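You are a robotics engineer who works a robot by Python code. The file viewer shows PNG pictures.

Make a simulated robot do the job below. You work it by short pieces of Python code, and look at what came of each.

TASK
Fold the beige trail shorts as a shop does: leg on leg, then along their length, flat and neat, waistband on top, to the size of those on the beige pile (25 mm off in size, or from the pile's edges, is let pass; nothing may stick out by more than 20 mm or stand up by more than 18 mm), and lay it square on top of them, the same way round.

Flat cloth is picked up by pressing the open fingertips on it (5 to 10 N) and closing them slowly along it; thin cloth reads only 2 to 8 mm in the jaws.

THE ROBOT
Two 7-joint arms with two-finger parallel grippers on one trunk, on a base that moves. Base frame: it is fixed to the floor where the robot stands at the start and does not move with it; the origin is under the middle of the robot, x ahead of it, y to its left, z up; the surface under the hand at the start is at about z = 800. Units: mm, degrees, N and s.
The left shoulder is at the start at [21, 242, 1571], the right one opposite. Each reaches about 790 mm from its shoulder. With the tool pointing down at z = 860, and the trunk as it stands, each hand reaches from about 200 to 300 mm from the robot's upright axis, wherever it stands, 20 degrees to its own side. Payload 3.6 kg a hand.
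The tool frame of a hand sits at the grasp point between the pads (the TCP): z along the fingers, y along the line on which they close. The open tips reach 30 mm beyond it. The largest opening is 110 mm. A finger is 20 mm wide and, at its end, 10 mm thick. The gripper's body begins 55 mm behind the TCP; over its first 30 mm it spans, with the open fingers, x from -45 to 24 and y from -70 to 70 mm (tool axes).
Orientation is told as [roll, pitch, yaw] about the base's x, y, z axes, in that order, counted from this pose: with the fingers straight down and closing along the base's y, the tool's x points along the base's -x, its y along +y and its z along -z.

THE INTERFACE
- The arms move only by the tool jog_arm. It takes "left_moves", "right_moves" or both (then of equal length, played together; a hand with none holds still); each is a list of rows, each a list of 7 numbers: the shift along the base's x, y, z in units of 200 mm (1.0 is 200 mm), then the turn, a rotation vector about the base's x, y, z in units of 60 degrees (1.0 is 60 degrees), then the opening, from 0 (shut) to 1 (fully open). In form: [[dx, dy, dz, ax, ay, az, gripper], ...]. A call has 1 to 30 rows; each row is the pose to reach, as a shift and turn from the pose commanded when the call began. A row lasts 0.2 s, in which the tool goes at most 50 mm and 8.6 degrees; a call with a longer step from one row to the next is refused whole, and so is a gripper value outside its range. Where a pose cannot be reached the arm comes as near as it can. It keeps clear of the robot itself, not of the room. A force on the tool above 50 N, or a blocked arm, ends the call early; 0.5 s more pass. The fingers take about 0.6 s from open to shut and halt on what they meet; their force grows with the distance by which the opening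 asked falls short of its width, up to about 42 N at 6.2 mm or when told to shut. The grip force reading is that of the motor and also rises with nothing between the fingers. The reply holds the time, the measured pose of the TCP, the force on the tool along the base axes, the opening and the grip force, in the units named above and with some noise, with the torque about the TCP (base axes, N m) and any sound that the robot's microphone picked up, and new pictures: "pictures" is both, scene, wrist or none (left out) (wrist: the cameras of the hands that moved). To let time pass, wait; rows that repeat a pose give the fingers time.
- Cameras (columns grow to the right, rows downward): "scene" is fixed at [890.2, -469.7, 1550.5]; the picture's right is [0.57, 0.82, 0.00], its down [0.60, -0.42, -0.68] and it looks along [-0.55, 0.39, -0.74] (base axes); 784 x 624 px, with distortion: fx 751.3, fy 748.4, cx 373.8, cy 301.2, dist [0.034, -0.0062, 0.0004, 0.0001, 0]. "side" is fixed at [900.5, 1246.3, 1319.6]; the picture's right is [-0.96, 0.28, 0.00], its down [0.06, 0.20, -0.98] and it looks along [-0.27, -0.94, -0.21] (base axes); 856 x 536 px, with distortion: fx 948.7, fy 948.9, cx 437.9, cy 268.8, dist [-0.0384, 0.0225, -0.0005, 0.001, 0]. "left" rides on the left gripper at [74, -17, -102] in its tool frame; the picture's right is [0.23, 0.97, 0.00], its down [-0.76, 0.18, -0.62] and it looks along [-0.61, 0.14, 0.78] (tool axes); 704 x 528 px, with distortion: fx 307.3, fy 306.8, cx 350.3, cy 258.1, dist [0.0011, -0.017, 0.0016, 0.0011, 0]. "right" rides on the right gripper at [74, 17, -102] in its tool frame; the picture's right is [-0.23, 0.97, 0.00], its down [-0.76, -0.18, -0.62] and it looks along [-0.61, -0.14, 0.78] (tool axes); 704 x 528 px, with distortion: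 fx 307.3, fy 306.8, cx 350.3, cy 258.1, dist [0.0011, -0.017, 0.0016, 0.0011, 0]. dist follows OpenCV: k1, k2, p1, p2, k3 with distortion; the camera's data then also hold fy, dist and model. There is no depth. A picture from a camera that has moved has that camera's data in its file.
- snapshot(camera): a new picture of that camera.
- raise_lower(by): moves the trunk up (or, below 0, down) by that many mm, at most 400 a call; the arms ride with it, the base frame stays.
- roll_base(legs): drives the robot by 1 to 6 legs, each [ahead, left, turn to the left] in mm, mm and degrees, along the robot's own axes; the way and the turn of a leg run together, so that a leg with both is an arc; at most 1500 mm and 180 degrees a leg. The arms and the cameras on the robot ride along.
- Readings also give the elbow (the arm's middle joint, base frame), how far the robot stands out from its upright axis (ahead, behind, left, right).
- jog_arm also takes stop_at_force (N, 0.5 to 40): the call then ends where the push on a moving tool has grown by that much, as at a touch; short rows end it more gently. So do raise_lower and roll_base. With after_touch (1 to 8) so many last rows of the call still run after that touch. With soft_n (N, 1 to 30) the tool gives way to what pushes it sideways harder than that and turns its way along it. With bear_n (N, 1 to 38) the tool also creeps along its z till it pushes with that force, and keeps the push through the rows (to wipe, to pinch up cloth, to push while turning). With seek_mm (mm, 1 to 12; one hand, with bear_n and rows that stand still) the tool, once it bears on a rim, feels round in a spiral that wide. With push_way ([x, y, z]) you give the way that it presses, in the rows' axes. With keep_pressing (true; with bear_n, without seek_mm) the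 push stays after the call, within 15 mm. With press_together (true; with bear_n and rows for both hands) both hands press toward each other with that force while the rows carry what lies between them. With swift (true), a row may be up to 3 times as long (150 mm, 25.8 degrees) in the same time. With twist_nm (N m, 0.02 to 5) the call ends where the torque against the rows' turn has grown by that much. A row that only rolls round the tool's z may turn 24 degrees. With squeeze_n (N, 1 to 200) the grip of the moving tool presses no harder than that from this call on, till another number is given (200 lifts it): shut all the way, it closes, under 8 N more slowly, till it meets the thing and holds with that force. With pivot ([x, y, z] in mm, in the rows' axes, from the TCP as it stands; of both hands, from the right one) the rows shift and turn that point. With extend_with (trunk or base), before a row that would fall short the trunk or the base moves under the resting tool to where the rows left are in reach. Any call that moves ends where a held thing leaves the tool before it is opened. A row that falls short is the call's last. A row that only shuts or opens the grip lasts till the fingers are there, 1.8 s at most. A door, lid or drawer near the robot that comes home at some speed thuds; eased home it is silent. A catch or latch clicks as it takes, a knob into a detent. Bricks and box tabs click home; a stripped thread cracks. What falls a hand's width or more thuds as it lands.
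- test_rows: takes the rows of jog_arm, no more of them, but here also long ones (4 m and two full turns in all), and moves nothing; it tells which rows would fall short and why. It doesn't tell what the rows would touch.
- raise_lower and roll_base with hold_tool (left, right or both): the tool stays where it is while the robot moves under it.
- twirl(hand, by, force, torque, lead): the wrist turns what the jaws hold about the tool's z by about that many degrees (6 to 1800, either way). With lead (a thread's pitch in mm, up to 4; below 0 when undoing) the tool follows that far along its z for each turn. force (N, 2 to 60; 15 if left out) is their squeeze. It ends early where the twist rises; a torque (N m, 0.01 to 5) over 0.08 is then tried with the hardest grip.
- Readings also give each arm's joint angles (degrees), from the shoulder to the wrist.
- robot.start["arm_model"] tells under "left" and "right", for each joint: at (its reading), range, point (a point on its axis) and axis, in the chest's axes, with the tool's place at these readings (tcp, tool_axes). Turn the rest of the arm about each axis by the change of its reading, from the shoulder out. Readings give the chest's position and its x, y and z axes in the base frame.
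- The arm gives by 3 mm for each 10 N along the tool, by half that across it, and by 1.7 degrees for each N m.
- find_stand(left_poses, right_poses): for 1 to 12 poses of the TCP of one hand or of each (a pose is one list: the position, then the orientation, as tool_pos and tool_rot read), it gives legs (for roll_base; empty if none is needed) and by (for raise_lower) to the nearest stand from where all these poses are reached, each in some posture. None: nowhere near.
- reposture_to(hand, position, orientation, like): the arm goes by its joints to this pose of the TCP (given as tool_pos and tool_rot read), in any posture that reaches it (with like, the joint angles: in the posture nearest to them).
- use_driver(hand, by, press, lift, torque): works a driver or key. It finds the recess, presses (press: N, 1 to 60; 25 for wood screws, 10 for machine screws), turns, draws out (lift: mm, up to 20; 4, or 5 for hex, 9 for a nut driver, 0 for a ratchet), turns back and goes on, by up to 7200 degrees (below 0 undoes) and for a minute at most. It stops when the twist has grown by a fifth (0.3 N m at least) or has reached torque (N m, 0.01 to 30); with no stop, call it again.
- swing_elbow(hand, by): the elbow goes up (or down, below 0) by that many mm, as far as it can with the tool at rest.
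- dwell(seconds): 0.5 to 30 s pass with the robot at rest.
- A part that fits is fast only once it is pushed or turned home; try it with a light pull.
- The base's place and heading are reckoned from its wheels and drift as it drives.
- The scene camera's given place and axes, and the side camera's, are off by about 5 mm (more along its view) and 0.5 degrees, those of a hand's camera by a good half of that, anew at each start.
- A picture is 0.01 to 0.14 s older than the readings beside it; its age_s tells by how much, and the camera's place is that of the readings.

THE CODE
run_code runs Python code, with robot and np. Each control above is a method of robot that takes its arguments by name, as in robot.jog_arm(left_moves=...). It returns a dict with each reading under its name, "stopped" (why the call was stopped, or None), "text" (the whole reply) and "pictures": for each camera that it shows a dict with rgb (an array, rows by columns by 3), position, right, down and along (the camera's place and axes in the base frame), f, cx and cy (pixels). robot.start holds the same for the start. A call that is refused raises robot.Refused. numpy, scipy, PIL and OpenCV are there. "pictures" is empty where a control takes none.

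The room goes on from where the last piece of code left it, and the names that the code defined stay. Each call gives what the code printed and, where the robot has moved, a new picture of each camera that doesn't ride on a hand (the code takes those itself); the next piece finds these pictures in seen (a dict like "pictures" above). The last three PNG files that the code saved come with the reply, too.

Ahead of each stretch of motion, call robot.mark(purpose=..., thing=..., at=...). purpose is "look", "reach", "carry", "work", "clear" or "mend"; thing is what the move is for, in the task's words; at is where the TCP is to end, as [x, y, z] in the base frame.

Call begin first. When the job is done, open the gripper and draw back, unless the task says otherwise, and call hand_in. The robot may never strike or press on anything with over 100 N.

Request:
begin()

```text
The code runs in /workdir/runs/start0.
time: 0.0
left_tool_pos: [349.5, 27.5, 1149.9]
left_tool_rot: [-0.2, -0.5, 0.3]
left_wrist_force: [0.0, 0.0, 0.0]
left_torque: [0.0, 0.0, 0.0]
left_width: 110.1
left_grip_force: 0.1
left_joint angles: [32.3, 10.8, -61.2, 93.5, 76.0, -123.4, 105.2]
left_elbow: [197.9, 275.0, 1314.9]
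right_tool_pos: [359.6, -312.3, 1095.1]
right_tool_rot: [-0.5, 0.0, -0.1]
right_wrist_force: [0.0, 0.0, 0.0]
right_torque: [0.0, 0.0, 0.0]
right_width: 110.1
right_grip_force: 0.0
right_joint angles: [6.8, -5.3, 17.9, 95.1, 129.1, 123.9, 118.3]
right_elbow: [83.9, -222.0, 1265.0]
trunk travel left (down, up): [-684.0, 79.0]
robot x, y, heading: [1.5, -3.0, 0.1]
stands out: [420.0, 280.0, 340.0, 380.0]
chest position: [1.0, -0.1, 1570.8]
chest axes: [[1.0, 0.0, -0.0019], [0.0, 1.0, 0.0001], [0.0019, -0.0001, 1.0]]
at 0 s; pictures: scene, side
```

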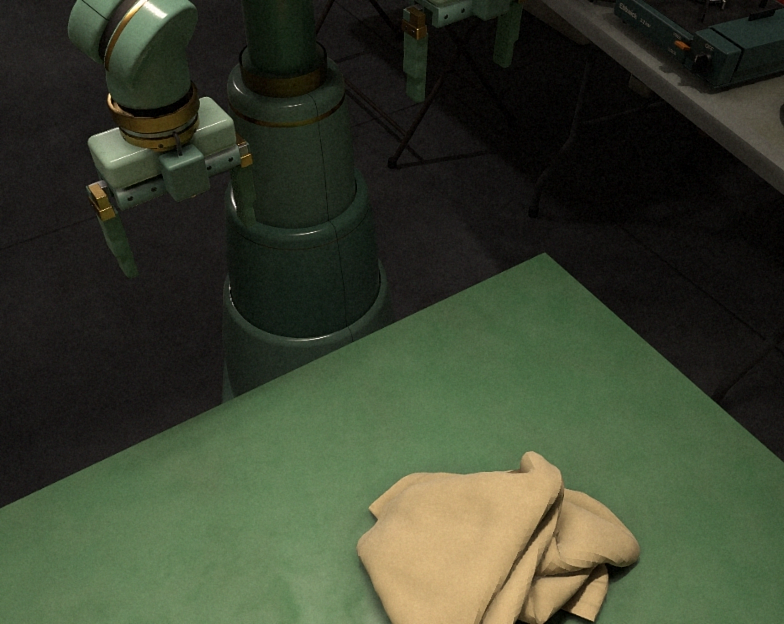

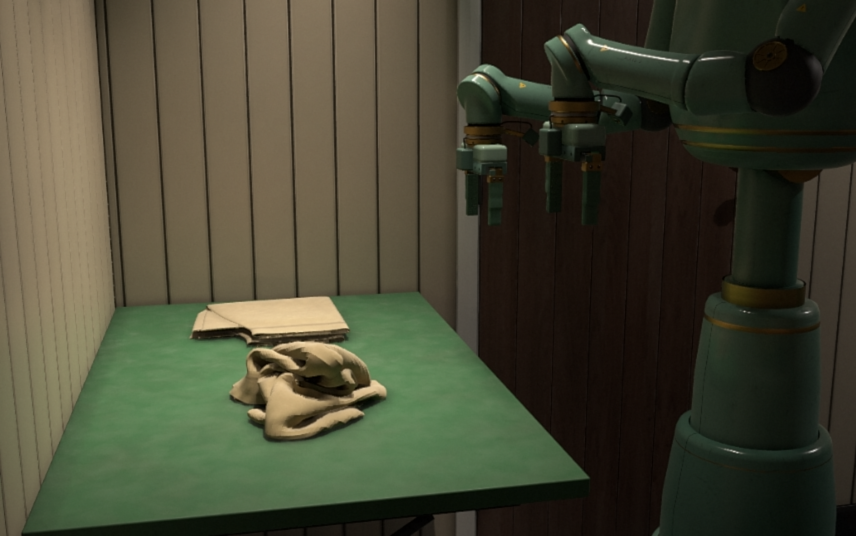

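```python
import cv2, os, json
from PIL import Image
print(os.getcwd())
print({k:(v if k not in('pictures','arm_model','text') else '..') for k,v in robot.start.items()})
print(robot.start['arm_model'])
P={}
for c in ['scene','side','left','right']:
    r=robot.snapshot(camera=c)
    p=r['pictures'][c]; P[c]=p
    print(c,{k:v for k,v in p.items() if k!='rgb'})
    Image.fromarray(p['rgb']).save(f's0_{c}.png')
Image.fromarray(P['side']['rgb'][260:470,150:450]).resize((1200,840),Image.LANCZOS).save('z.png')
```

```text
/workdir/runs/start0
{'stopped': None, 'text': '..', 'time': 0.0, 'left_tool_pos': [349.5, 27.5, 1149.9], 'left_tool_rot': [-0.2, -0.5, 0.3], 'left_wrist_force': [0.0, 0.0, 0.0], 'left_torque': [0.0, 0.0, 0.0], 'left_width': 110.1, 'left_grip_force': 0.1, 'left_joint angles': [32.3, 10.8, -61.2, 93.5, 76.0, -123.4, 105.2], 'left_elbow': [197.9, 275.0, 1314.9], 'right_tool_pos': [359.6, -312.3, 1095.1], 'right_tool_rot': [-0.5, 0.0, -0.1], 'right_wrist_force': [0.0, 0.0, 0.0], 'right_torque': [0.0, 0.0, 0.0], 'right_width': 110.1, 'right_grip_force': 0.0, 'right_joint angles': [6.8, -5.3, 17.9, 95.1, 129.1, 123.9, 118.3], 'right_elbow': [83.9, -222.0, 1265.0], 'trunk travel left (down, up)': [-684.0, 79.0], 'robot x, y, heading': [1.5, -3.0, 0.1], 'stands out': [420.0, 280.0, 340.0, 380.0], 'chest position': [1.0, -0.1, 1570.8], 'chest axes': [[1.0, 0.0, -0.0019], [0.0, 1.0, 0.0001], [0.0019, -0.0001, 1.0]], 'pictures': '..', 'arm_model': '..'}
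{'left': {'at': [32.33, 10.79, -61.19, 93.54, 76.02, -123.35, 105.16], 'range': [[-66.0, 170.0], [-23.0, 147.0], [-147.0, 147.0], [2.0, 144.0], [-164.0, 164.0], [-164.0, 164.0], [-172.0, 172.0]], 'point': [[19.5, 173.8, 0.2], [19.5, 241.8, 0.2], [68.7, 259.3, -77.4], [197.9, 275.1, -255.2], [256.6, 198.7, -263.5], [347.0, 28.2, -230.1], [347.6, 28.0, -285.1]], 'axis': [[0.0, -1.0, 0.0001], [0.8448, 0.0, 0.535], [-0.5256, -0.1871, 0.8299], [-0.692, -0.4734, -0.545], [-0.4615, 0.8707, -0.1704], [-0.8421, 0.2242, 0.4906], [-0.0104, 0.004, 0.9999]], 'slides': [False, False, False, False, False, False, False], 'tcp': [349.0, 27.5, -420.1], 'tool_axes': [[-0.9999, -0.0051, -0.0103], [-0.0051, 1.0, -0.0041], [0.0104, -0.004, -0.9999]]}, 'right': {'at': [6.79, -5.31, 17.95, 95.12, 129.09, 123.88, 118.27], 'range': [[-66.0, 170.0], [-23.0, 147.0], [-147.0, 147.0], [2.0, 144.0], [-164.0, 164.0], [-164.0, 164.0], [-172.0, 172.0]], 'point': [[19.5, -173.6, 0.3], [19.5, -241.6, 0.3], [30.6, -233.0, -92.3], [84.0, -221.7, -305.7], [175.9, -248.7, -318.3], [358.8, -310.2, -284.6], [358.9, -310.7, -339.6]], 'axis': [[0.0, -1.0, 0.0001], [-0.9929, 0.0, -0.1186], [0.118, 0.0925, -0.9887], [-0.2955, -0.9473, -0.1239], [0.9337, -0.3138, 0.1723], [0.7642, 0.4038, -0.5029], [0.0015, -0.0097, -1.0]], 'slides': [False, False, False, False, False, False, False], 'tcp': [359.1, -312.0, -474.6], 'tool_axes': [[-1.0, 0.0019, -0.0016], [0.0019, 1.0, -0.0097], [0.0015, -0.0097, -1.0]]}}
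scene {'position': array([ 890.2, -469.7, 1550.5]), 'right': array([0.5723, 0.8201, 0.    ]), 'down': array([ 0.6045, -0.4219, -0.6757]), 'along': array([-0.5541,  0.3867, -0.7371]), 'f': 751.3, 'cx': 373.8, 'cy': 301.2, 'fy': 748.4, 'dist': array([ 0.034 , -0.0062,  0.0004,  0.0001,  0.    ]), 'model': 'radial', 'age_s': 0.06}
side {'position': array([ 900.5, 1246.3, 1319.6]), 'right': array([-0.9604,  0.2786,  0.    ]), 'down': array([ 0.0578,  0.1993, -0.9782]), 'along': array([-0.2726, -0.9395, -0.2075]), 'f': 948.7, 'cx': 437.9, 'cy': 268.8, 'fy': 948.9, 'dist': array([-0.0384,  0.0225, -0.0005,  0.001 ,  0.    ]), 'model': 'radial', 'age_s': 0.061}
left {'position': array([ 274.3,   11.2, 1250.8]), 'right': array([-0.2324,  0.9726, -0.0056]), 'down': array([0.7561, 0.1843, 0.6281]), 'along': array([ 0.6119,  0.1417, -0.7782]), 'f': 307.3, 'cx': 350.3, 'cy': 258.1, 'fy': 306.8, 'dist': array([ 0.0011, -0.017 ,  0.0016,  0.0011,  0.    ]), 'model': 'radial', 'age_s': 0.047}
right {'position': array([ 285.2, -292.6, 1197. ]), 'right': array([ 0.2286,  0.9735, -0.0101]), 'down': array([ 0.7625, -0.1726,  0.6236]), 'along': array([ 0.6053, -0.1502, -0.7818]), 'f': 307.3, 'cx': 350.3, 'cy': 258.1, 'fy': 306.8, 'dist': array([ 0.0011, -0.017 ,  0.0016,  0.0011,  0.    ]), 'model': 'radial', 'age_s': 0.04}
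at 0 s; pictures: s0_left.png, s0_right.png, z.png
```

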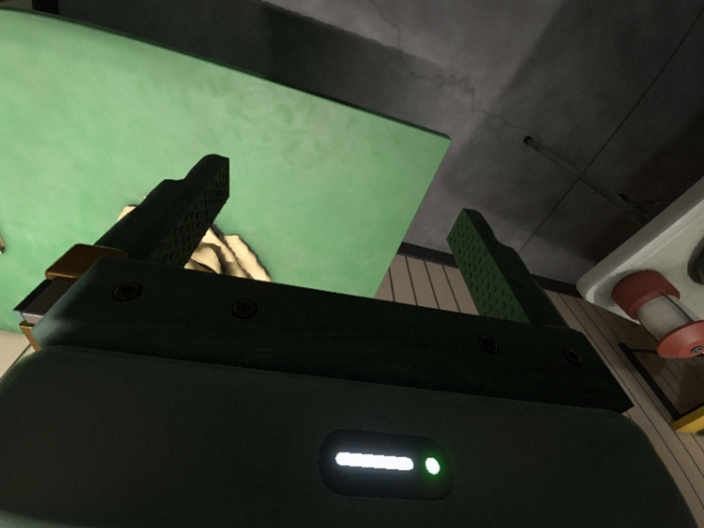

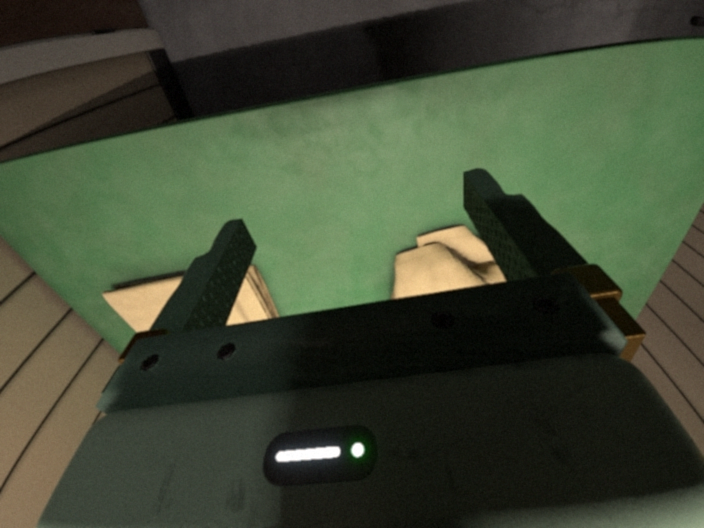

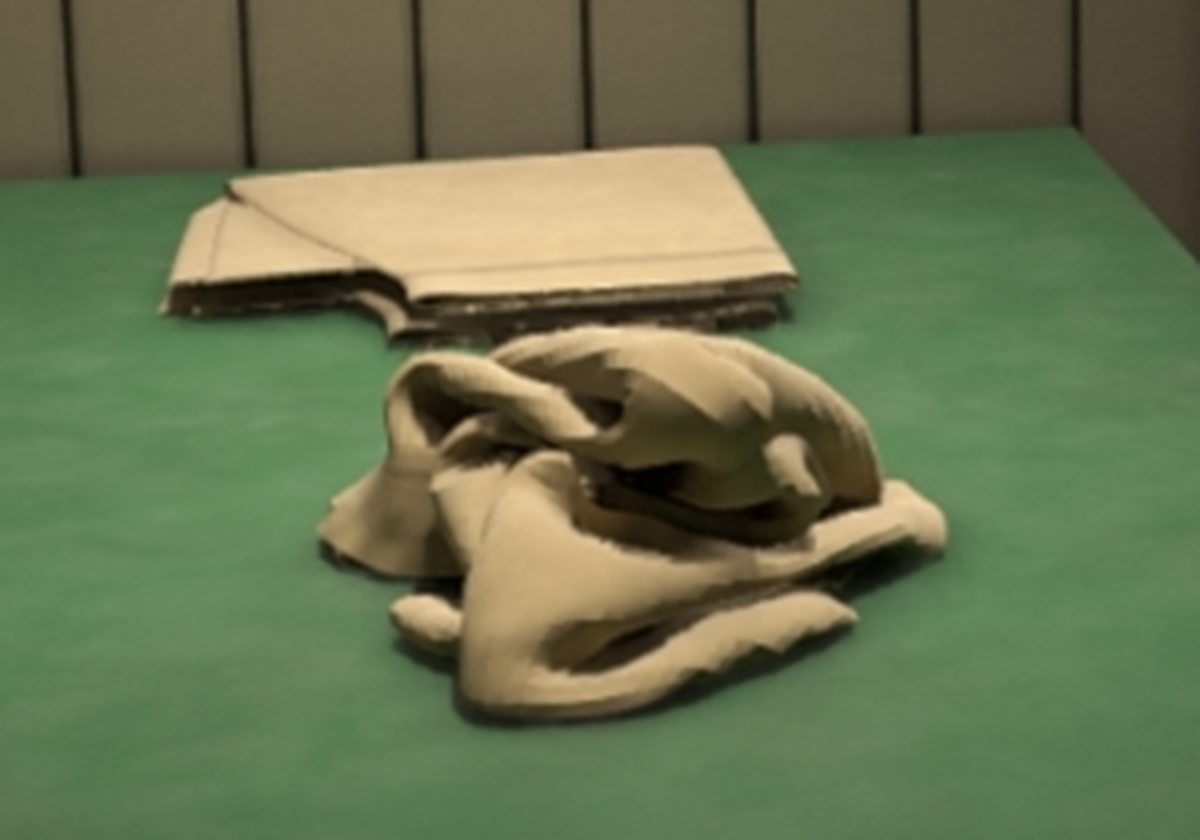

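```python
from scipy.spatial.transform import Rotation as Rot
def camK(p):
    return np.array([[p['f'],0,p['cx']],[0,p.get('fy',p['f']),p['cy']],[0,0,1.]]), np.array(p.get('dist',np.zeros(5)),float)
def camR(p): return np.array([p['right'],p['down'],p['along']],float)
def proj(p,X):
    X=np.asarray(X,float); sh=X.shape[:-1]; X=X.reshape(-1,3)
    c=(X-p['position'])@camR(p).T
    K,d=camK(p); z=np.maximum(c[:,2],1e-3); x=c[:,0]/z; y=c[:,1]/z
    r2=x*x+y*y; rad=1+d[0]*r2+d[1]*r2**2+d[4]*r2**3
    xd=x*rad+2*d[2]*x*y+d[3]*(r2+2*x*x); yd=y*rad+d[2]*(r2+2*y*y)+2*d[3]*x*y
    uv=np.stack([K[0,0]*xd+K[0,2],K[1,1]*yd+K[1,2]],1)
    uv[(c[:,2]<1)|(r2>2.6)]=-1e4
    return uv.reshape(sh+(2,))
def ray(p,uv):
    K,d=camK(p)
    n=cv2.undistortPointsIter(np.array(uv,float).reshape(-1,1,2),K,d,None,None,(3,50,1e-9)).reshape(-1,2)
    v=np.c_[n,np.ones(len(n))]@camR(p)
    return v/np.linalg.norm(v,axis=1,keepdims=True)
def onz(p,uv,z=800):
    v=ray(p,uv); t=(z-p['position'][2])/v[:,2]
    return p['position']+v*t[:,None]
def tri(*obs):
    A=np.zeros((3,3)); b=np.zeros(3)
    for p,uv in obs:
        v=ray(p,uv)[0]; M=np.eye(3)-np.outer(v,v); A+=M; b+=M@p['position']
    X=np.linalg.solve(A,b)
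    return X,[np.round(proj(p,X)-uv,1) for p,uv in obs]
def ortho(p,z=800,xr=(150,1000),yr=(-1000,400),s=1.0,grid=True,step=100):
    # top view: up = +x, left = +y
    xs=np.arange(xr[1],xr[0],-1/s); ys=np.arange(yr[1],yr[0],-1/s)
    X,Y=np.meshgrid(xs,ys,indexing='ij')
    uv=proj(p,np.stack([X,Y,np.full_like(X,z)],-1)).astype(np.float32)
    im=cv2.remap(p['rgb'],uv[...,0],uv[...,1],cv2.INTER_CUBIC)
    if grid:
        ov=im.copy()
        for x in range(int(np.ceil(xr[0]/step))*step,int(xr[1]),step):
            r=int(round((xr[1]-x)*s)); cv2.line(ov,(0,r),(im.shape[1],r),(0,255,255),1)
        for y in range(int(np.ceil(yr[0]/step))*step,int(yr[1]),step):
            c=int(round((yr[1]-y)*s)); cv2.line(ov,(c,0),(c,im.shape[0]),(0,255,255),1)
        im=cv2.addWeighted(im,0.75,ov,0.25,0)
        for x in range(int(np.ceil(xr[0]/step))*step,int(xr[1]),step):
            r=int(round((xr[1]-x)*s)); cv2.putText(im,str(x),(2,r-2),0,0.45,(255,255,255),1)
        for y in range(int(np.ceil(yr[0]/step))*step,int(yr[1]),step):
            c=int(round((yr[1]-y)*s)); cv2.putText(im,str(y),(c+2,12),0,0.45,(255,255,255),1)
    return im
def save(im,n): Image.fromarray(np.ascontiguousarray(im)).save(n)
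def zoom(p,x0,y0,x1,y1,k=3,gamma=1.0,step=20):
    im=cv2.resize(p['rgb'][y0:y1,x0:x1],None,fx=k,fy=k,interpolation=cv2.INTER_CUBIC)
    if gamma!=1: im=(255*(im/255.)**gamma).astype(np.uint8)
    im=im.copy()
    for x in range((x0//step+1)*step,x1,step):
        c=int((x-x0+.5)*k); cv2.line(im,(c,0),(c,6),(255,255,255),1); cv2.putText(im,str(x),(c-12,18),0,0.38,(255,255,255),1)
    for y in range((y0//step+1)*step,y1,step):
        c=int((y-y0+.5)*k); cv2.line(im,(0,c),(6,c),(255,255,255),1); cv2.putText(im,str(y),(8,c+4),0,0.38,(255,255,255),1)
    return im
np.set_printoptions(suppress=True,precision=1)
print(tri((P['scene'],(545,253)),(P['side'],(589,480)),(P['left'],(451,139))))
print(onz(P['side'],[(589,480),(420,292),(116,307),(28,530)]))
print(onz(P['scene'],[(545,253),(0,508),(783,462)]))
print(onz(P['side'],[(191,338),(248,345),(345,340),(329,297),(207,306),(349,329)],800))
print(onz(P['side'],[(191,338),(248,345),(345,340),(329,297),(207,306),(349,329)],825))
save(ortho(P['side'],z=820,xr=(150,1100),yr=(-1100,400),s=0.8),'o1.png')
save(ortho(P['scene'],xr=(150,1100),yr=(-1100,400),s=0.8),'o2.png')
save(ortho(P['right'],z=820,xr=(150,1100),yr=(-1100,400),s=0.8),'o3.png')
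```

```text
(array([384.1, 186.8, 789.7]), [array([-0.2,  1.1]), array([ 1.4, -0.6]), array([0. , 0.8])])
[[ 396.6  208.5  800. ]
 [ 332.3 -864.   800. ]
 [1021.1 -911.8  800. ]
 [1076.9  156.6  800. ]]
[[ 389.5  179.9  800. ]
 [ 344.2 -577.6  800. ]
 [ 790.1  160.   800. ]]
[[ 867.9 -611.   800. ]
 [ 763.9 -531.4  800. ]
 [ 578.5 -514.   800. ]
 [ 547.9 -874.2  800. ]
 [ 824.7 -865.3  800. ]
 [ 555.8 -590.3  800. ]]
[[ 869.4 -521.7  825. ]
 [ 770.5 -445.9  825. ]
 [ 594.  -429.3  825. ]
 [ 564.9 -772.2  825. ]
 [ 828.4 -763.7  825. ]
 [ 572.4 -501.9  825. ]]
at 0 s; pictures: o1.png, o2.png, o3.png
```

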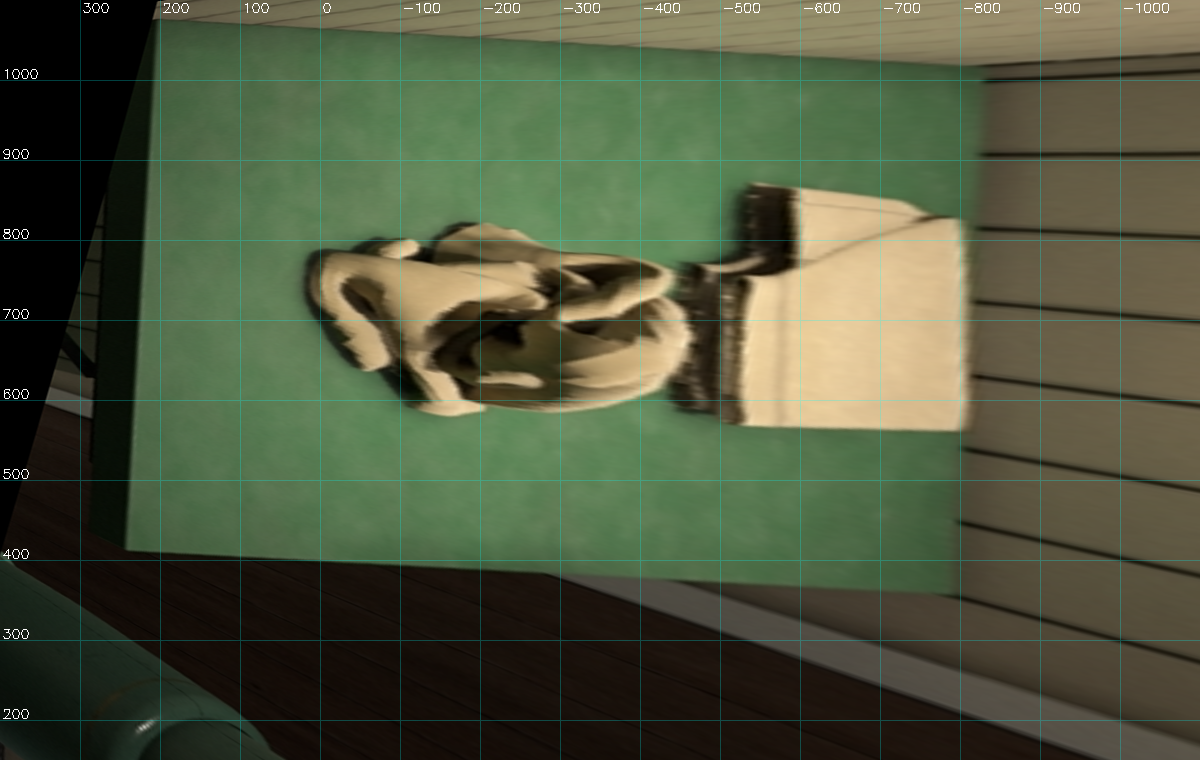

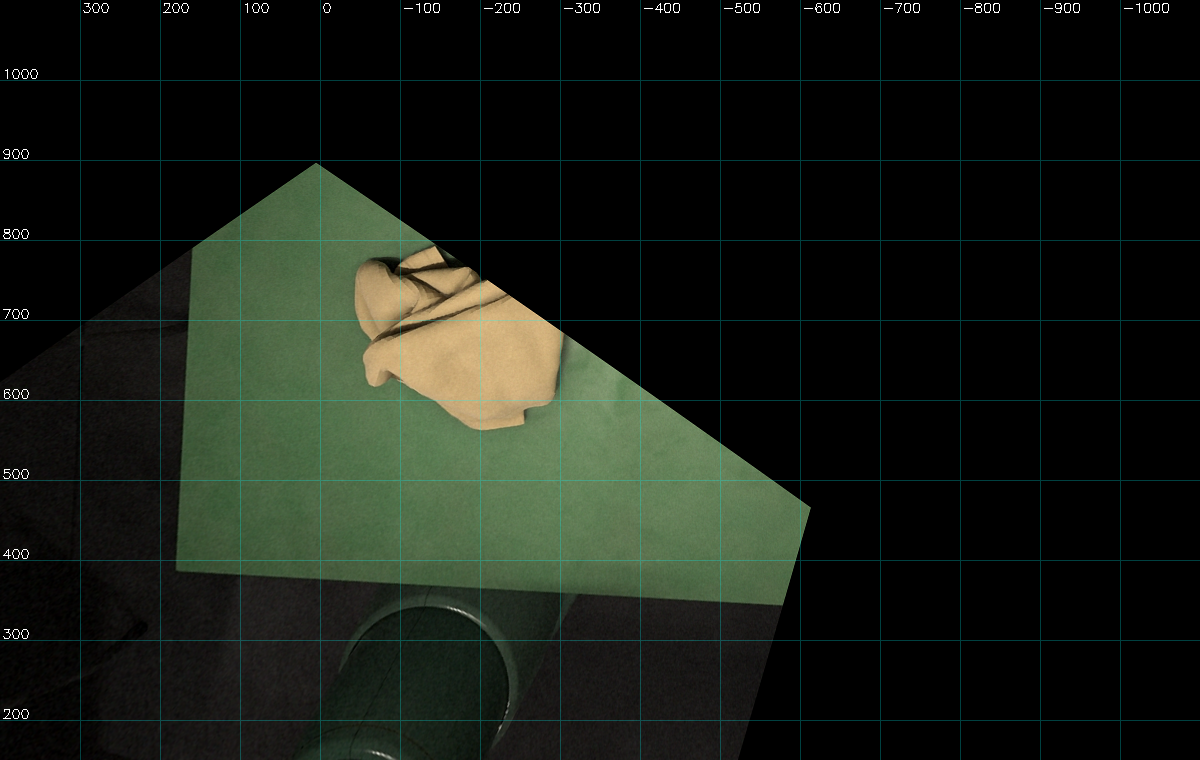

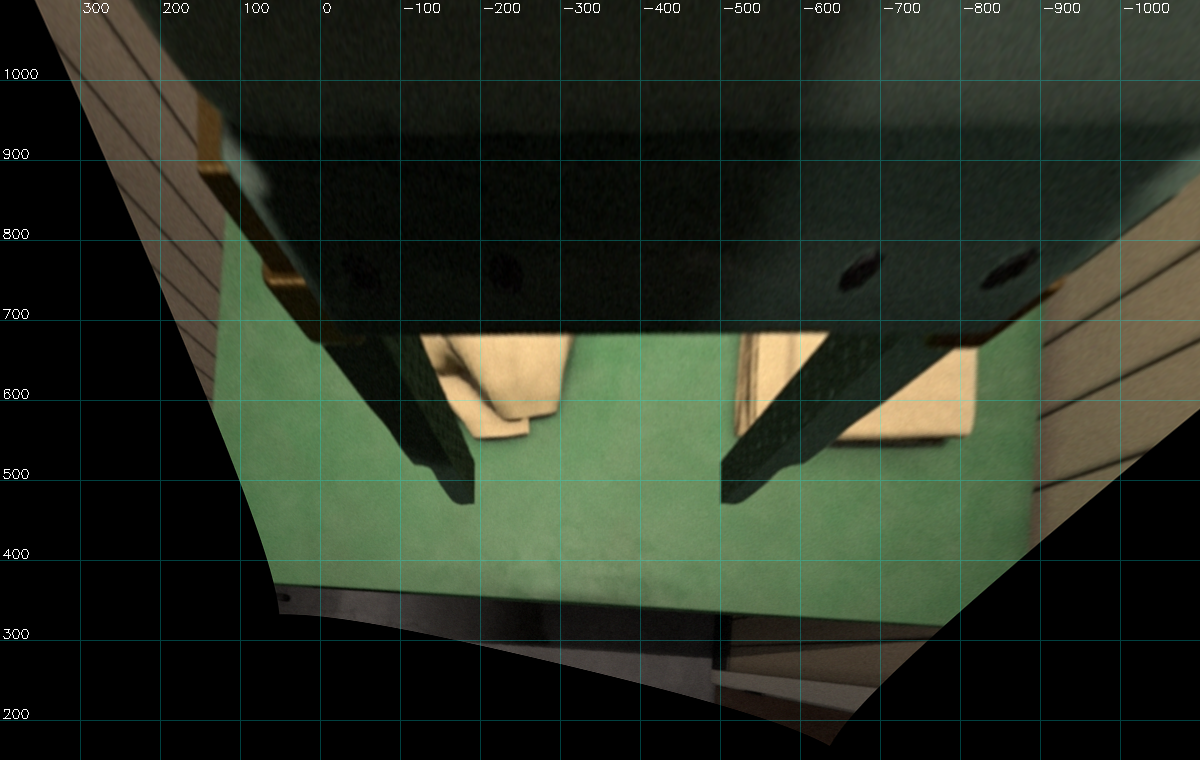

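```python
def gam(im,g): return (255*(im/255.)**g).astype(np.uint8)
save(np.hstack([gam(P['right']['rgb'],0.45),gam(P['left']['rgb'],0.45)]),'a.png')
save(np.hstack([gam(P['scene']['rgb'][:536],0.45),gam(P['side']['rgb'],0.45)]),'b.png')
save(zoom(P['scene'],340,430,660,624,4),'c.png')
for L,R in [([[700,0,820,0,0,0]],[[700,-350,820,0,0,0]]),([[850,50,820,0,0,0]],[[850,-350,820,0,0,0]]),([[760,-520,850,0,0,0]],[[600,-700,850,0,0,0]]),([[950,50,820,0,0,0]],[[950,-350,820,0,0,0]])]:
    print(robot.find_stand(left_poses=L,right_poses=R))
```

```text
{'stopped': None, 'text': 'legs: [[150.0, -75.0, 0.0]]\nby: -500.0', 'legs': [[150.0, -75.0, 0.0]], 'by': -500.0, 'pictures': {}}
{'stopped': None, 'text': 'legs: [[675.0, 300.0, 0.0], [0.0, 0.0, -30.0]]\nby: -400.0', 'legs': [[675.0, 300.0, 0.0], [0.0, 0.0, -30.0]], 'by': -400.0, 'pictures': {}}
{'stopped': None, 'text': 'legs: [[225.0, -375.0, 0.0], [0.0, 0.0, -30.0]]\nby: -400.0', 'legs': [[225.0, -375.0, 0.0], [0.0, 0.0, -30.0]], 'by': -400.0, 'pictures': {}}
{'stopped': None, 'text': 'legs: [[750.0, 300.0, 0.0], [0.0, 0.0, -30.0]]\nby: -400.0', 'legs': [[750.0, 300.0, 0.0], [0.0, 0.0, -30.0]], 'by': -400.0, 'pictures': {}}
at 0 s; pictures: scene, side, a.png, b.png, c.png
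```

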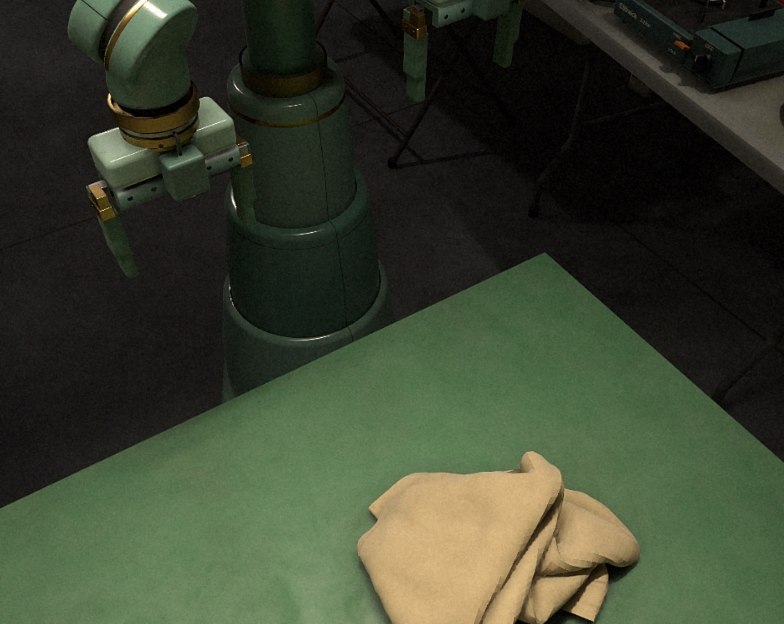

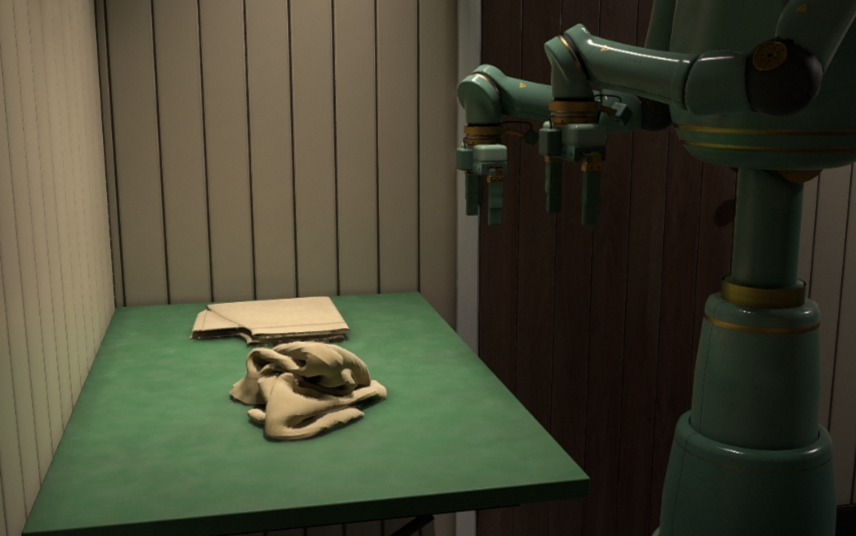

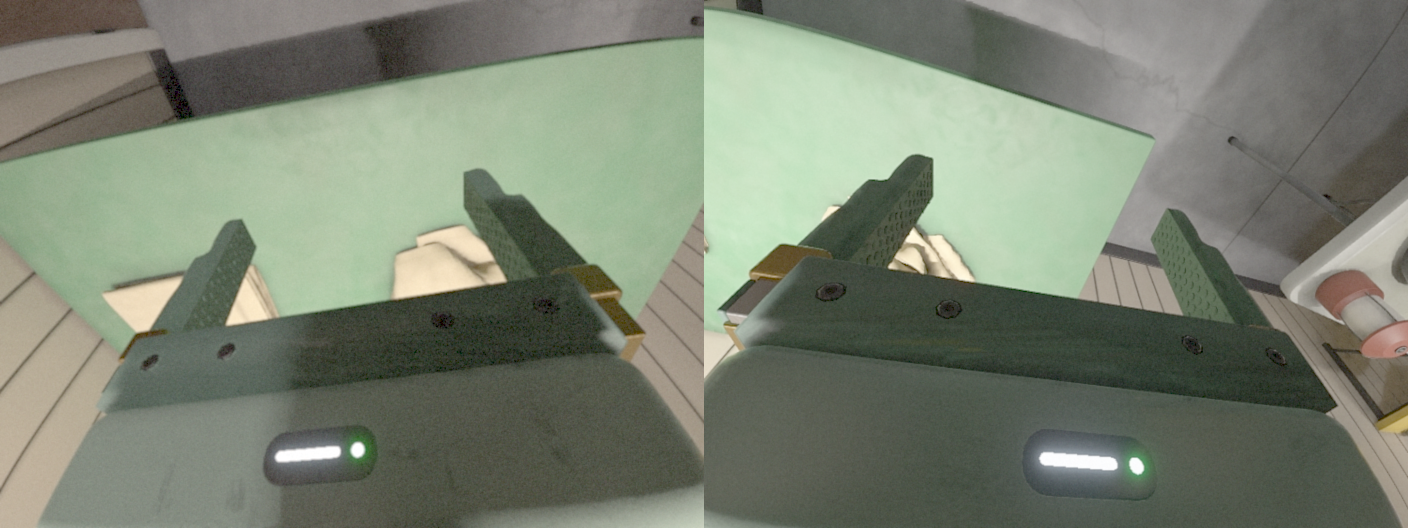

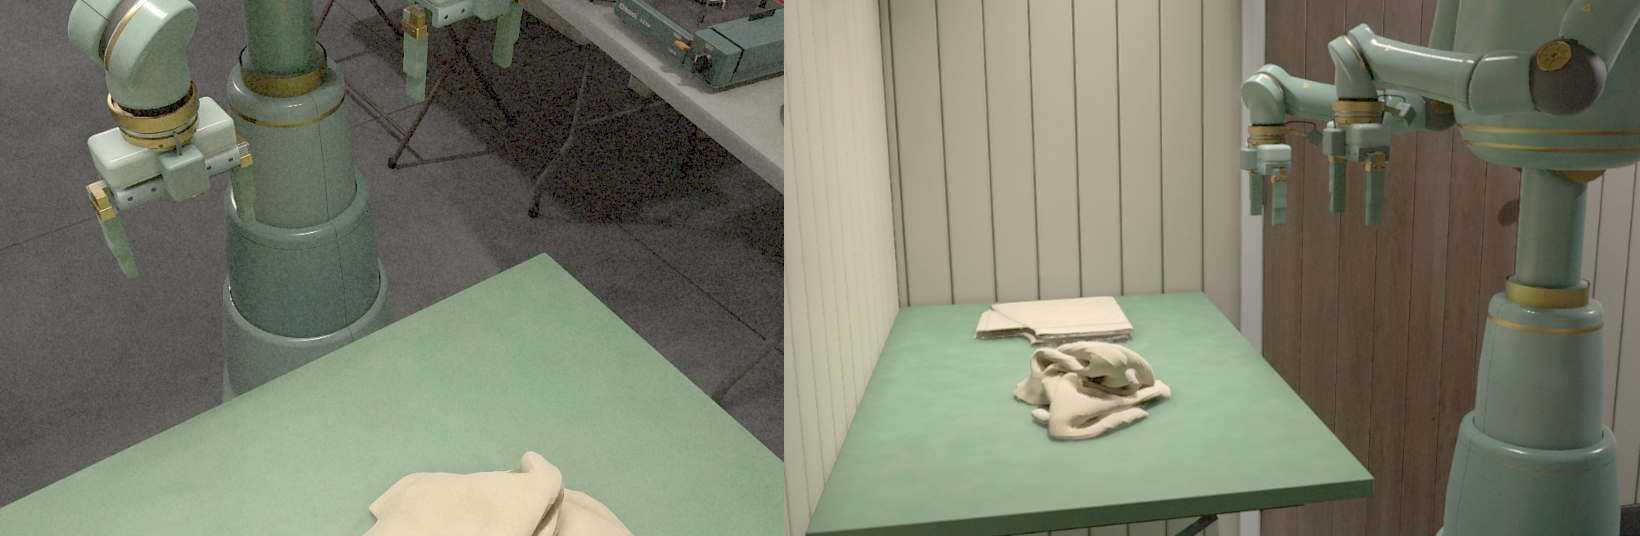

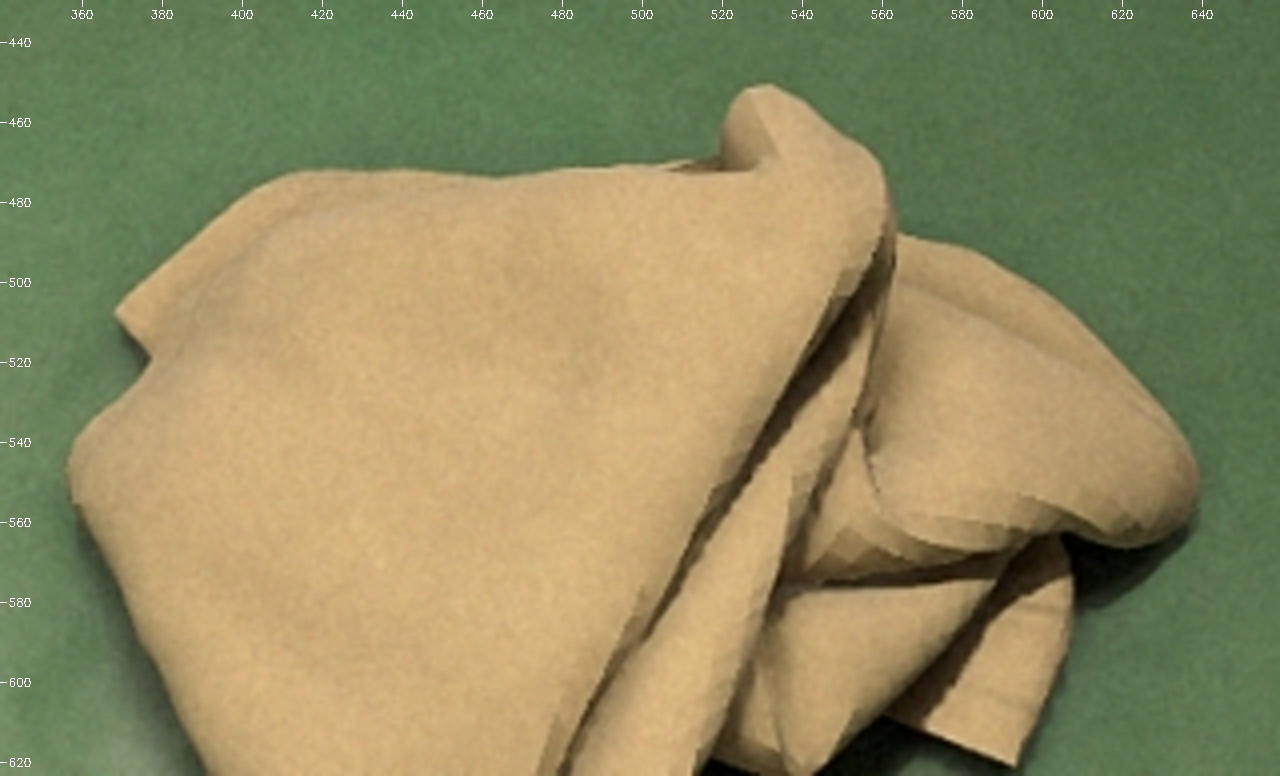

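```python
im1=gam(P['scene']['rgb'],0.5).copy(); im2=gam(P['side']['rgb'],0.5).copy()
th=np.linspace(0,2*np.pi,60)
for z,r in [(400,165),(600,135),(700,125),(800,105),(900,95),(1150,100),(1200,140)]:
    for im,p in((im1,P['scene']),(im2,P['side'])):
        uv=proj(p,np.c_[r*np.cos(th),r*np.sin(th),np.full(60,z)])
        cv2.polylines(im,[uv.astype(np.int32)],True,(255,0,0),1)
        cv2.putText(im,f'{z},{r}',tuple(uv[0].astype(int).tolist()),0,0.4,(255,255,0),1)
save(np.hstack([im1[:536,:500],im2[:,400:]]),'a.png')
AM=robot.start['arm_model']
def fk(h,q,full=False):
    m=AM[h]; R=np.eye(3); t=np.zeros(3); pts=[]; axs=[]
    for i in range(7):
        a=np.array(m['axis'][i]); a=a/np.linalg.norm(a); p=np.array(m['point'][i])
        pts.append(R@p+t); axs.append(R@a)
        Ri=Rot.from_rotvec(a*np.radians(q[i]-m['at'][i])).as_matrix()
        t=R@(p-Ri@p)+t; R=R@Ri
    T=R@np.array(m['tcp'])+t; A=R@np.array(m['tool_axes']).T
    return (T,A,np.array(pts),np.array(axs)) if full else (T,A)
R0=np.diag([-1.,1,-1])
def rpy2R(rpy): return Rot.from_euler('xyz',rpy,degrees=True).as_matrix()@R0
def R2rpy(R): return Rot.from_matrix(R@R0.T).as_euler('xyz',degrees=True)
print(fk('left',AM['left']['at']), rpy2R(robot.start['left_tool_rot']))
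for h in AM:
    T,A,pts,axs=fk(h,AM[h]['at'],True); print(np.linalg.norm(np.diff(np.vstack([pts,T]),axis=0),axis=1))
print(fk('left',[0,0,0,0,0,0,0],True))
print(onz(P['right'],[(160,52),(190,117),(150,50)],0), onz(P['left'],[(35,5),(50,15)],0))
```

```text
(array([ 349. ,   27.5, -420.1]), array([[-1., -0.,  0.],
       [-0.,  1., -0.],
       [-0., -0., -1.]])) [[-1. -0.  0.]
 [-0.  1. -0.]
 [-0. -0. -1.]]
[ 68.   93.5 220.4  96.7 195.9  55.  135. ]
[ 68.   93.7 220.3  96.6 195.9  55.  135. ]
(array([  19.7,  241.7, -789.8]), array([[-1.,  0.,  0.],
       [ 0.,  1., -0.],
       [-0., -0., -1.]]), array([[  19.5,  173.8,    0.2],
       [  19.5,  241.8,    0.2],
       [  19.6,  241.8,  -93.3],
       [  48.8,  241.7, -311.7],
       [  19.6,  241.7, -403.9],
       [  19.7,  241.6, -599.8],
       [  19.7,  241.7, -654.8]]), array([[ 0. , -1. ,  0. ],
       [ 1. , -0. ,  0. ],
       [-0. ,  0. ,  1. ],
       [-0. , -1. ,  0. ],
       [-0. ,  0. ,  1. ],
       [-0. , -0.9,  0.5],
       [-0. ,  0. ,  1. ]]))
[[ 225.5 -935.4    0. ]
 [ 433.2 -946.     0. ]
 [ 212.  -964.7    0. ]] [[  456.4 -1022.6     0. ]
 [  481.1  -972.6     0. ]]
at 0 s; pictures: a.png
```

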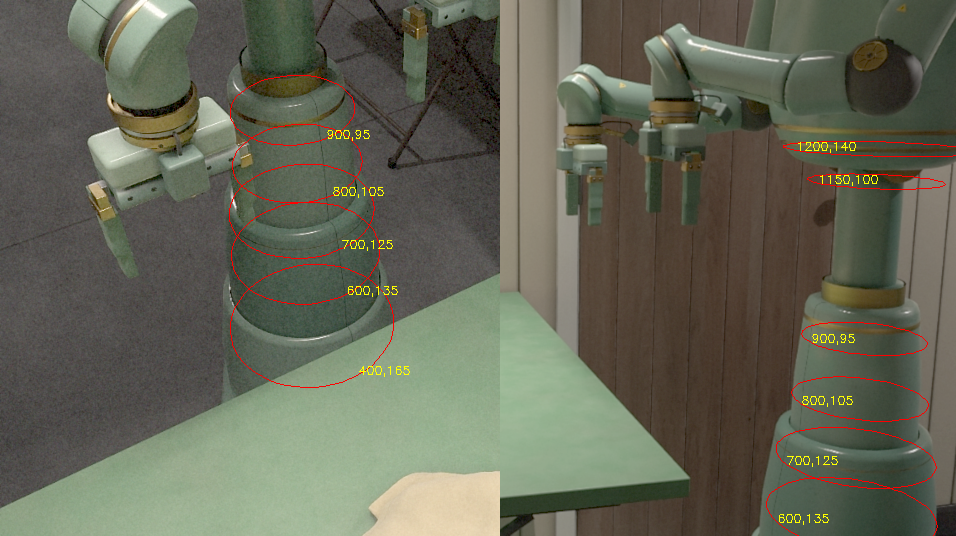

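```python
S={}
def upd(r,show=True):
    S.update({k:v for k,v in r.items() if k not in('pictures',)})
    if show:
        print('stopped',r.get('stopped'),'t',r.get('time'))
        for h in('left','right'):
            if h+'_tool_pos' in r: print(h,r[h+'_tool_pos'],r[h+'_tool_rot'],'F',r[h+'_wrist_force'],'w',r[h+'_width'],'g',r[h+'_grip_force'],'q',r[h+'_joint angles'])
        print('base',r.get('robot x, y, heading'),'chest',r.get('chest position'))
    return r
def snap(*cs):
    for c in cs: P[c]=robot.snapshot(camera=c)['pictures'][c]
    return [P[c] for c in cs]
P0=dict(P)
robot.mark(purpose='reach',thing='beige trail shorts',at=[530,-130,1150])
r=upd(robot.roll_base(legs=[[178,-157,0]]))
print(r['text'])
snap('left','right','scene','side')
save(cv2.resize(P['left']['rgb'][:350],None,fx=2,fy=2,interpolation=cv2.INTER_CUBIC),'a.png')
save(cv2.resize(P['right']['rgb'][:350],None,fx=2,fy=2,interpolation=cv2.INTER_CUBIC),'b.png')
P1=dict(P)
```

```text
stopped None t 3.5
left [527.0, -131.1, 1149.6] [-0.2, -0.4, 0.4] F [0.0, 0.1, -0.1] w 110.1 g 0.1 q [32.3, 10.8, -61.2, 93.5, 75.9, -123.3, 105.1]
right [537.5, -470.1, 1095.0] [-0.5, 0.0, 0.0] F [0.0, 0.1, 0.0] w 110.1 g 0.1 q [5.5, -0.8, 13.2, 95.1, 133.9, 124.5, 123.0]
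base [176.0, -158.4, 0.1] chest [178.8, -159.0, 1571.2]
time: 3.5
left_tool_pos: [527.0, -131.1, 1149.6]
left_tool_rot: [-0.2, -0.4, 0.4]
left_wrist_force: [0.0, 0.1, -0.1]
left_torque: [-0.01, -0.01, -0.01]
left_width: 110.1
left_grip_force: 0.1
left_joint angles: [32.3, 10.8, -61.2, 93.5, 75.9, -123.3, 105.1]
left_elbow: [374.9, 115.9, 1316.0]
right_tool_pos: [537.5, -470.1, 1095.0]
right_tool_rot: [-0.5, 0.0, 0.0]
right_wrist_force: [0.0, 0.1, 0.0]
right_torque: [-0.01, 0.0, 0.02]
right_width: 110.1
right_grip_force: 0.1
right_joint angles: [5.5, -0.8, 13.2, 95.1, 133.9, 124.5, 123.0]
right_elbow: [255.9, -402.9, 1263.0]
trunk travel left (down, up): [-685.0, 79.0]
robot x, y, heading: [176.0, -158.4, 0.1]
stands out: [420.0, 290.0, 340.0, 380.0]
chest position: [178.8, -159.0, 1571.2]
chest axes: [[1.0, 0.002, -0.0022], [-0.002, 1.0, 0.0001], [0.0022, -0.0001, 1.0]]
at 4 s; pictures: scene, side, a.png, b.png
```

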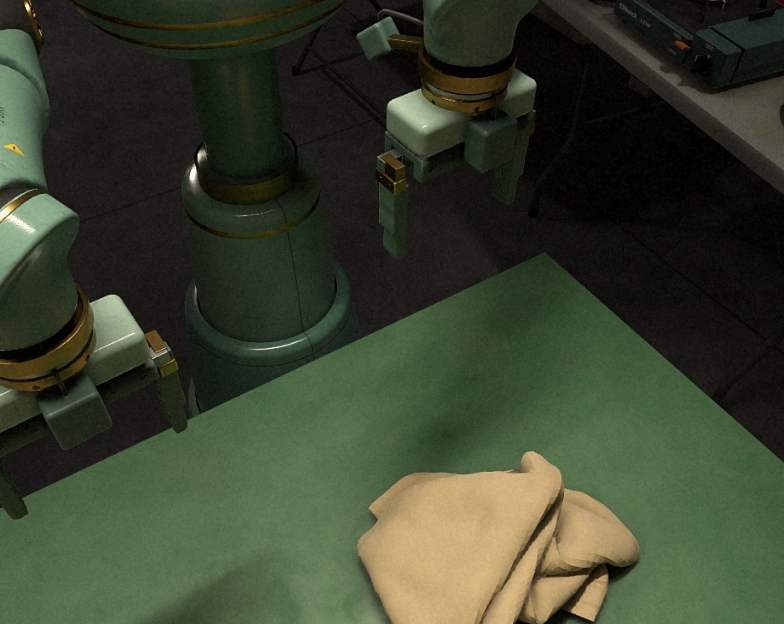

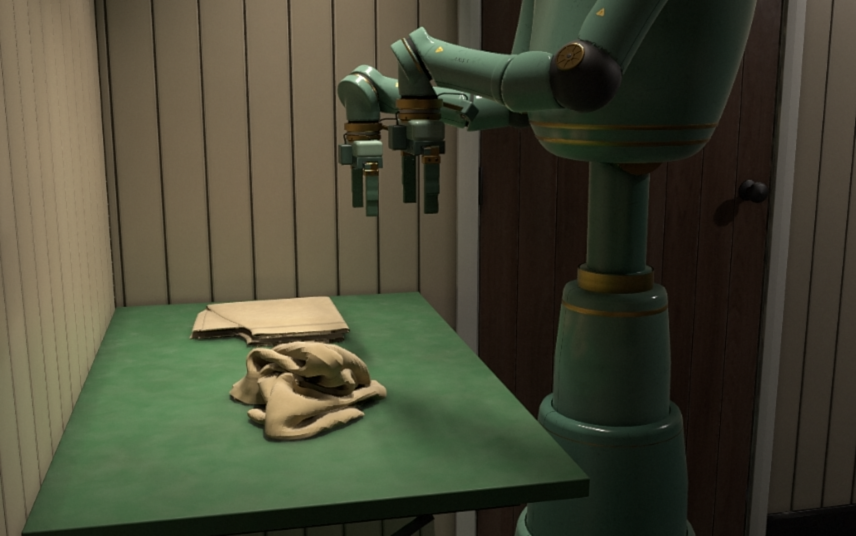

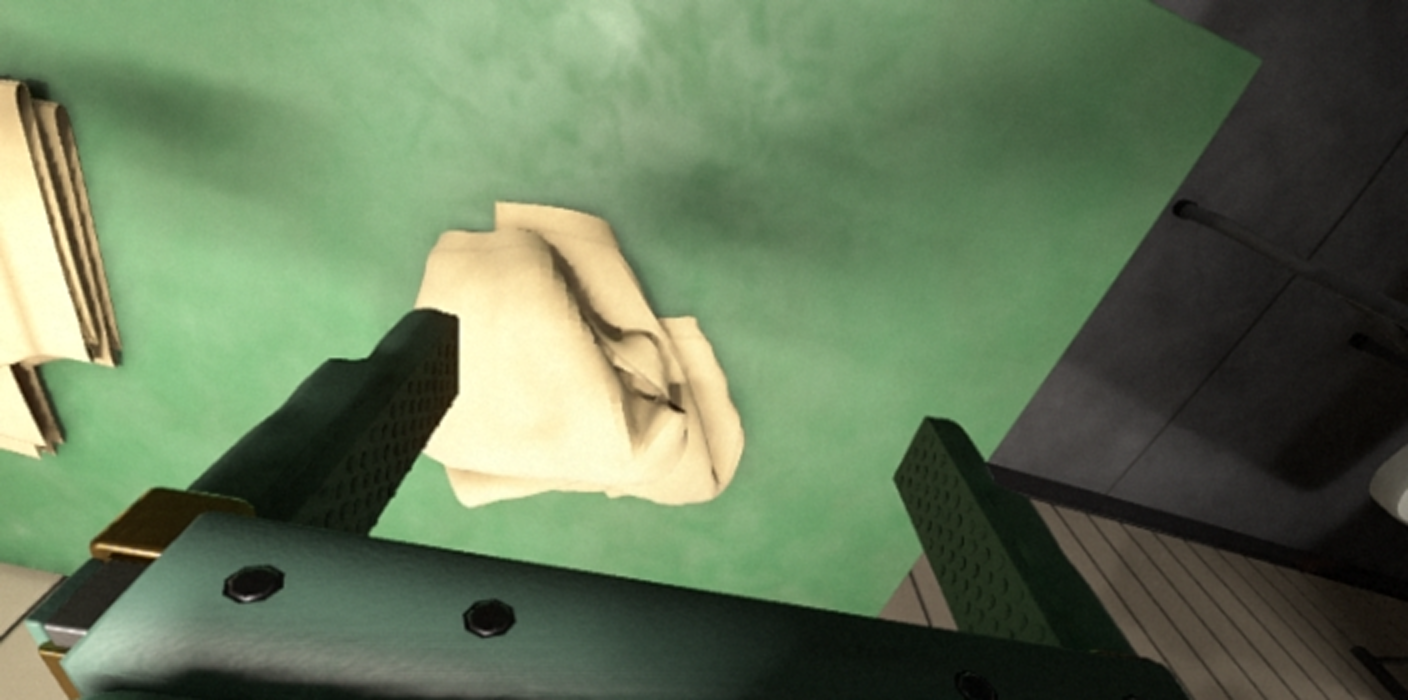

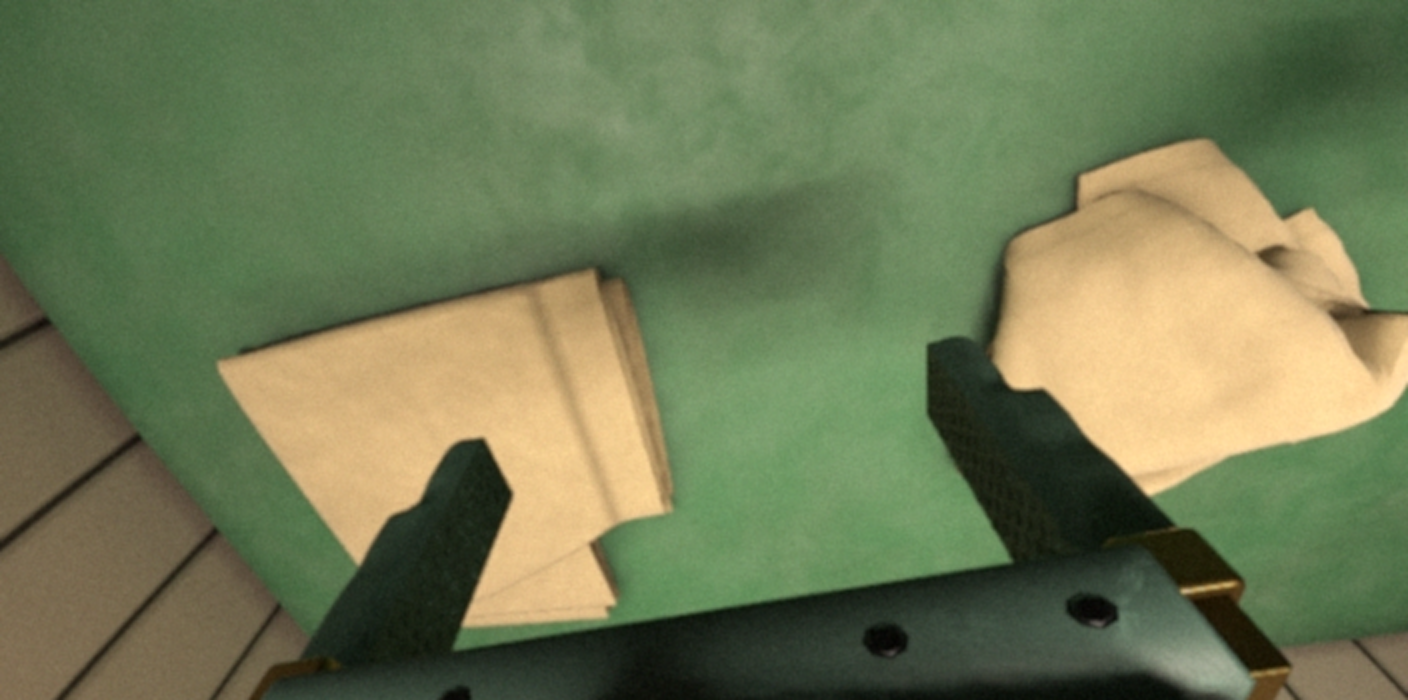

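```python
def avg(c,n=6):
    ps=[robot.snapshot(camera=c)['pictures'][c] for i in range(n)]
    p=dict(ps[-1]); p['rgb']=np.mean([q['rgb'].astype(float) for q in ps],0).round().astype(np.uint8)
    for k in('position','right','down','along'): p[k]=np.mean([q[k] for q in ps],0)
    P[c]=p; return p
def enh(im,sig=12,k=3):
    g=im.astype(np.float32); b=cv2.GaussianBlur(g,(0,0),sig)
    return np.clip(0.8*b+k*(g-b),0,255).astype(np.uint8)
for c in('left','right','scene','side'): avg(c)
P1=dict(P)
save(np.hstack([enh(zoom(P['left'],195,85,385,270,4)),enh(zoom(P['right'],485,60,704,245,4))]),'a.png')
save(np.hstack([enh(ortho(P['right'],z=825,xr=(500,950),yr=(-850,-450),s=1.8,step=50),k=2),enh(ortho(P['left'],z=825,xr=(500,950),yr=(-850,-450),s=1.8,step=50),k=2)]),'b.png')
save(np.vstack([enh(zoom(P['side'],180,285,400,450,6),k=2)]),'c.png')
```

```text
at 4 s; pictures: a.png, b.png, c.png
```

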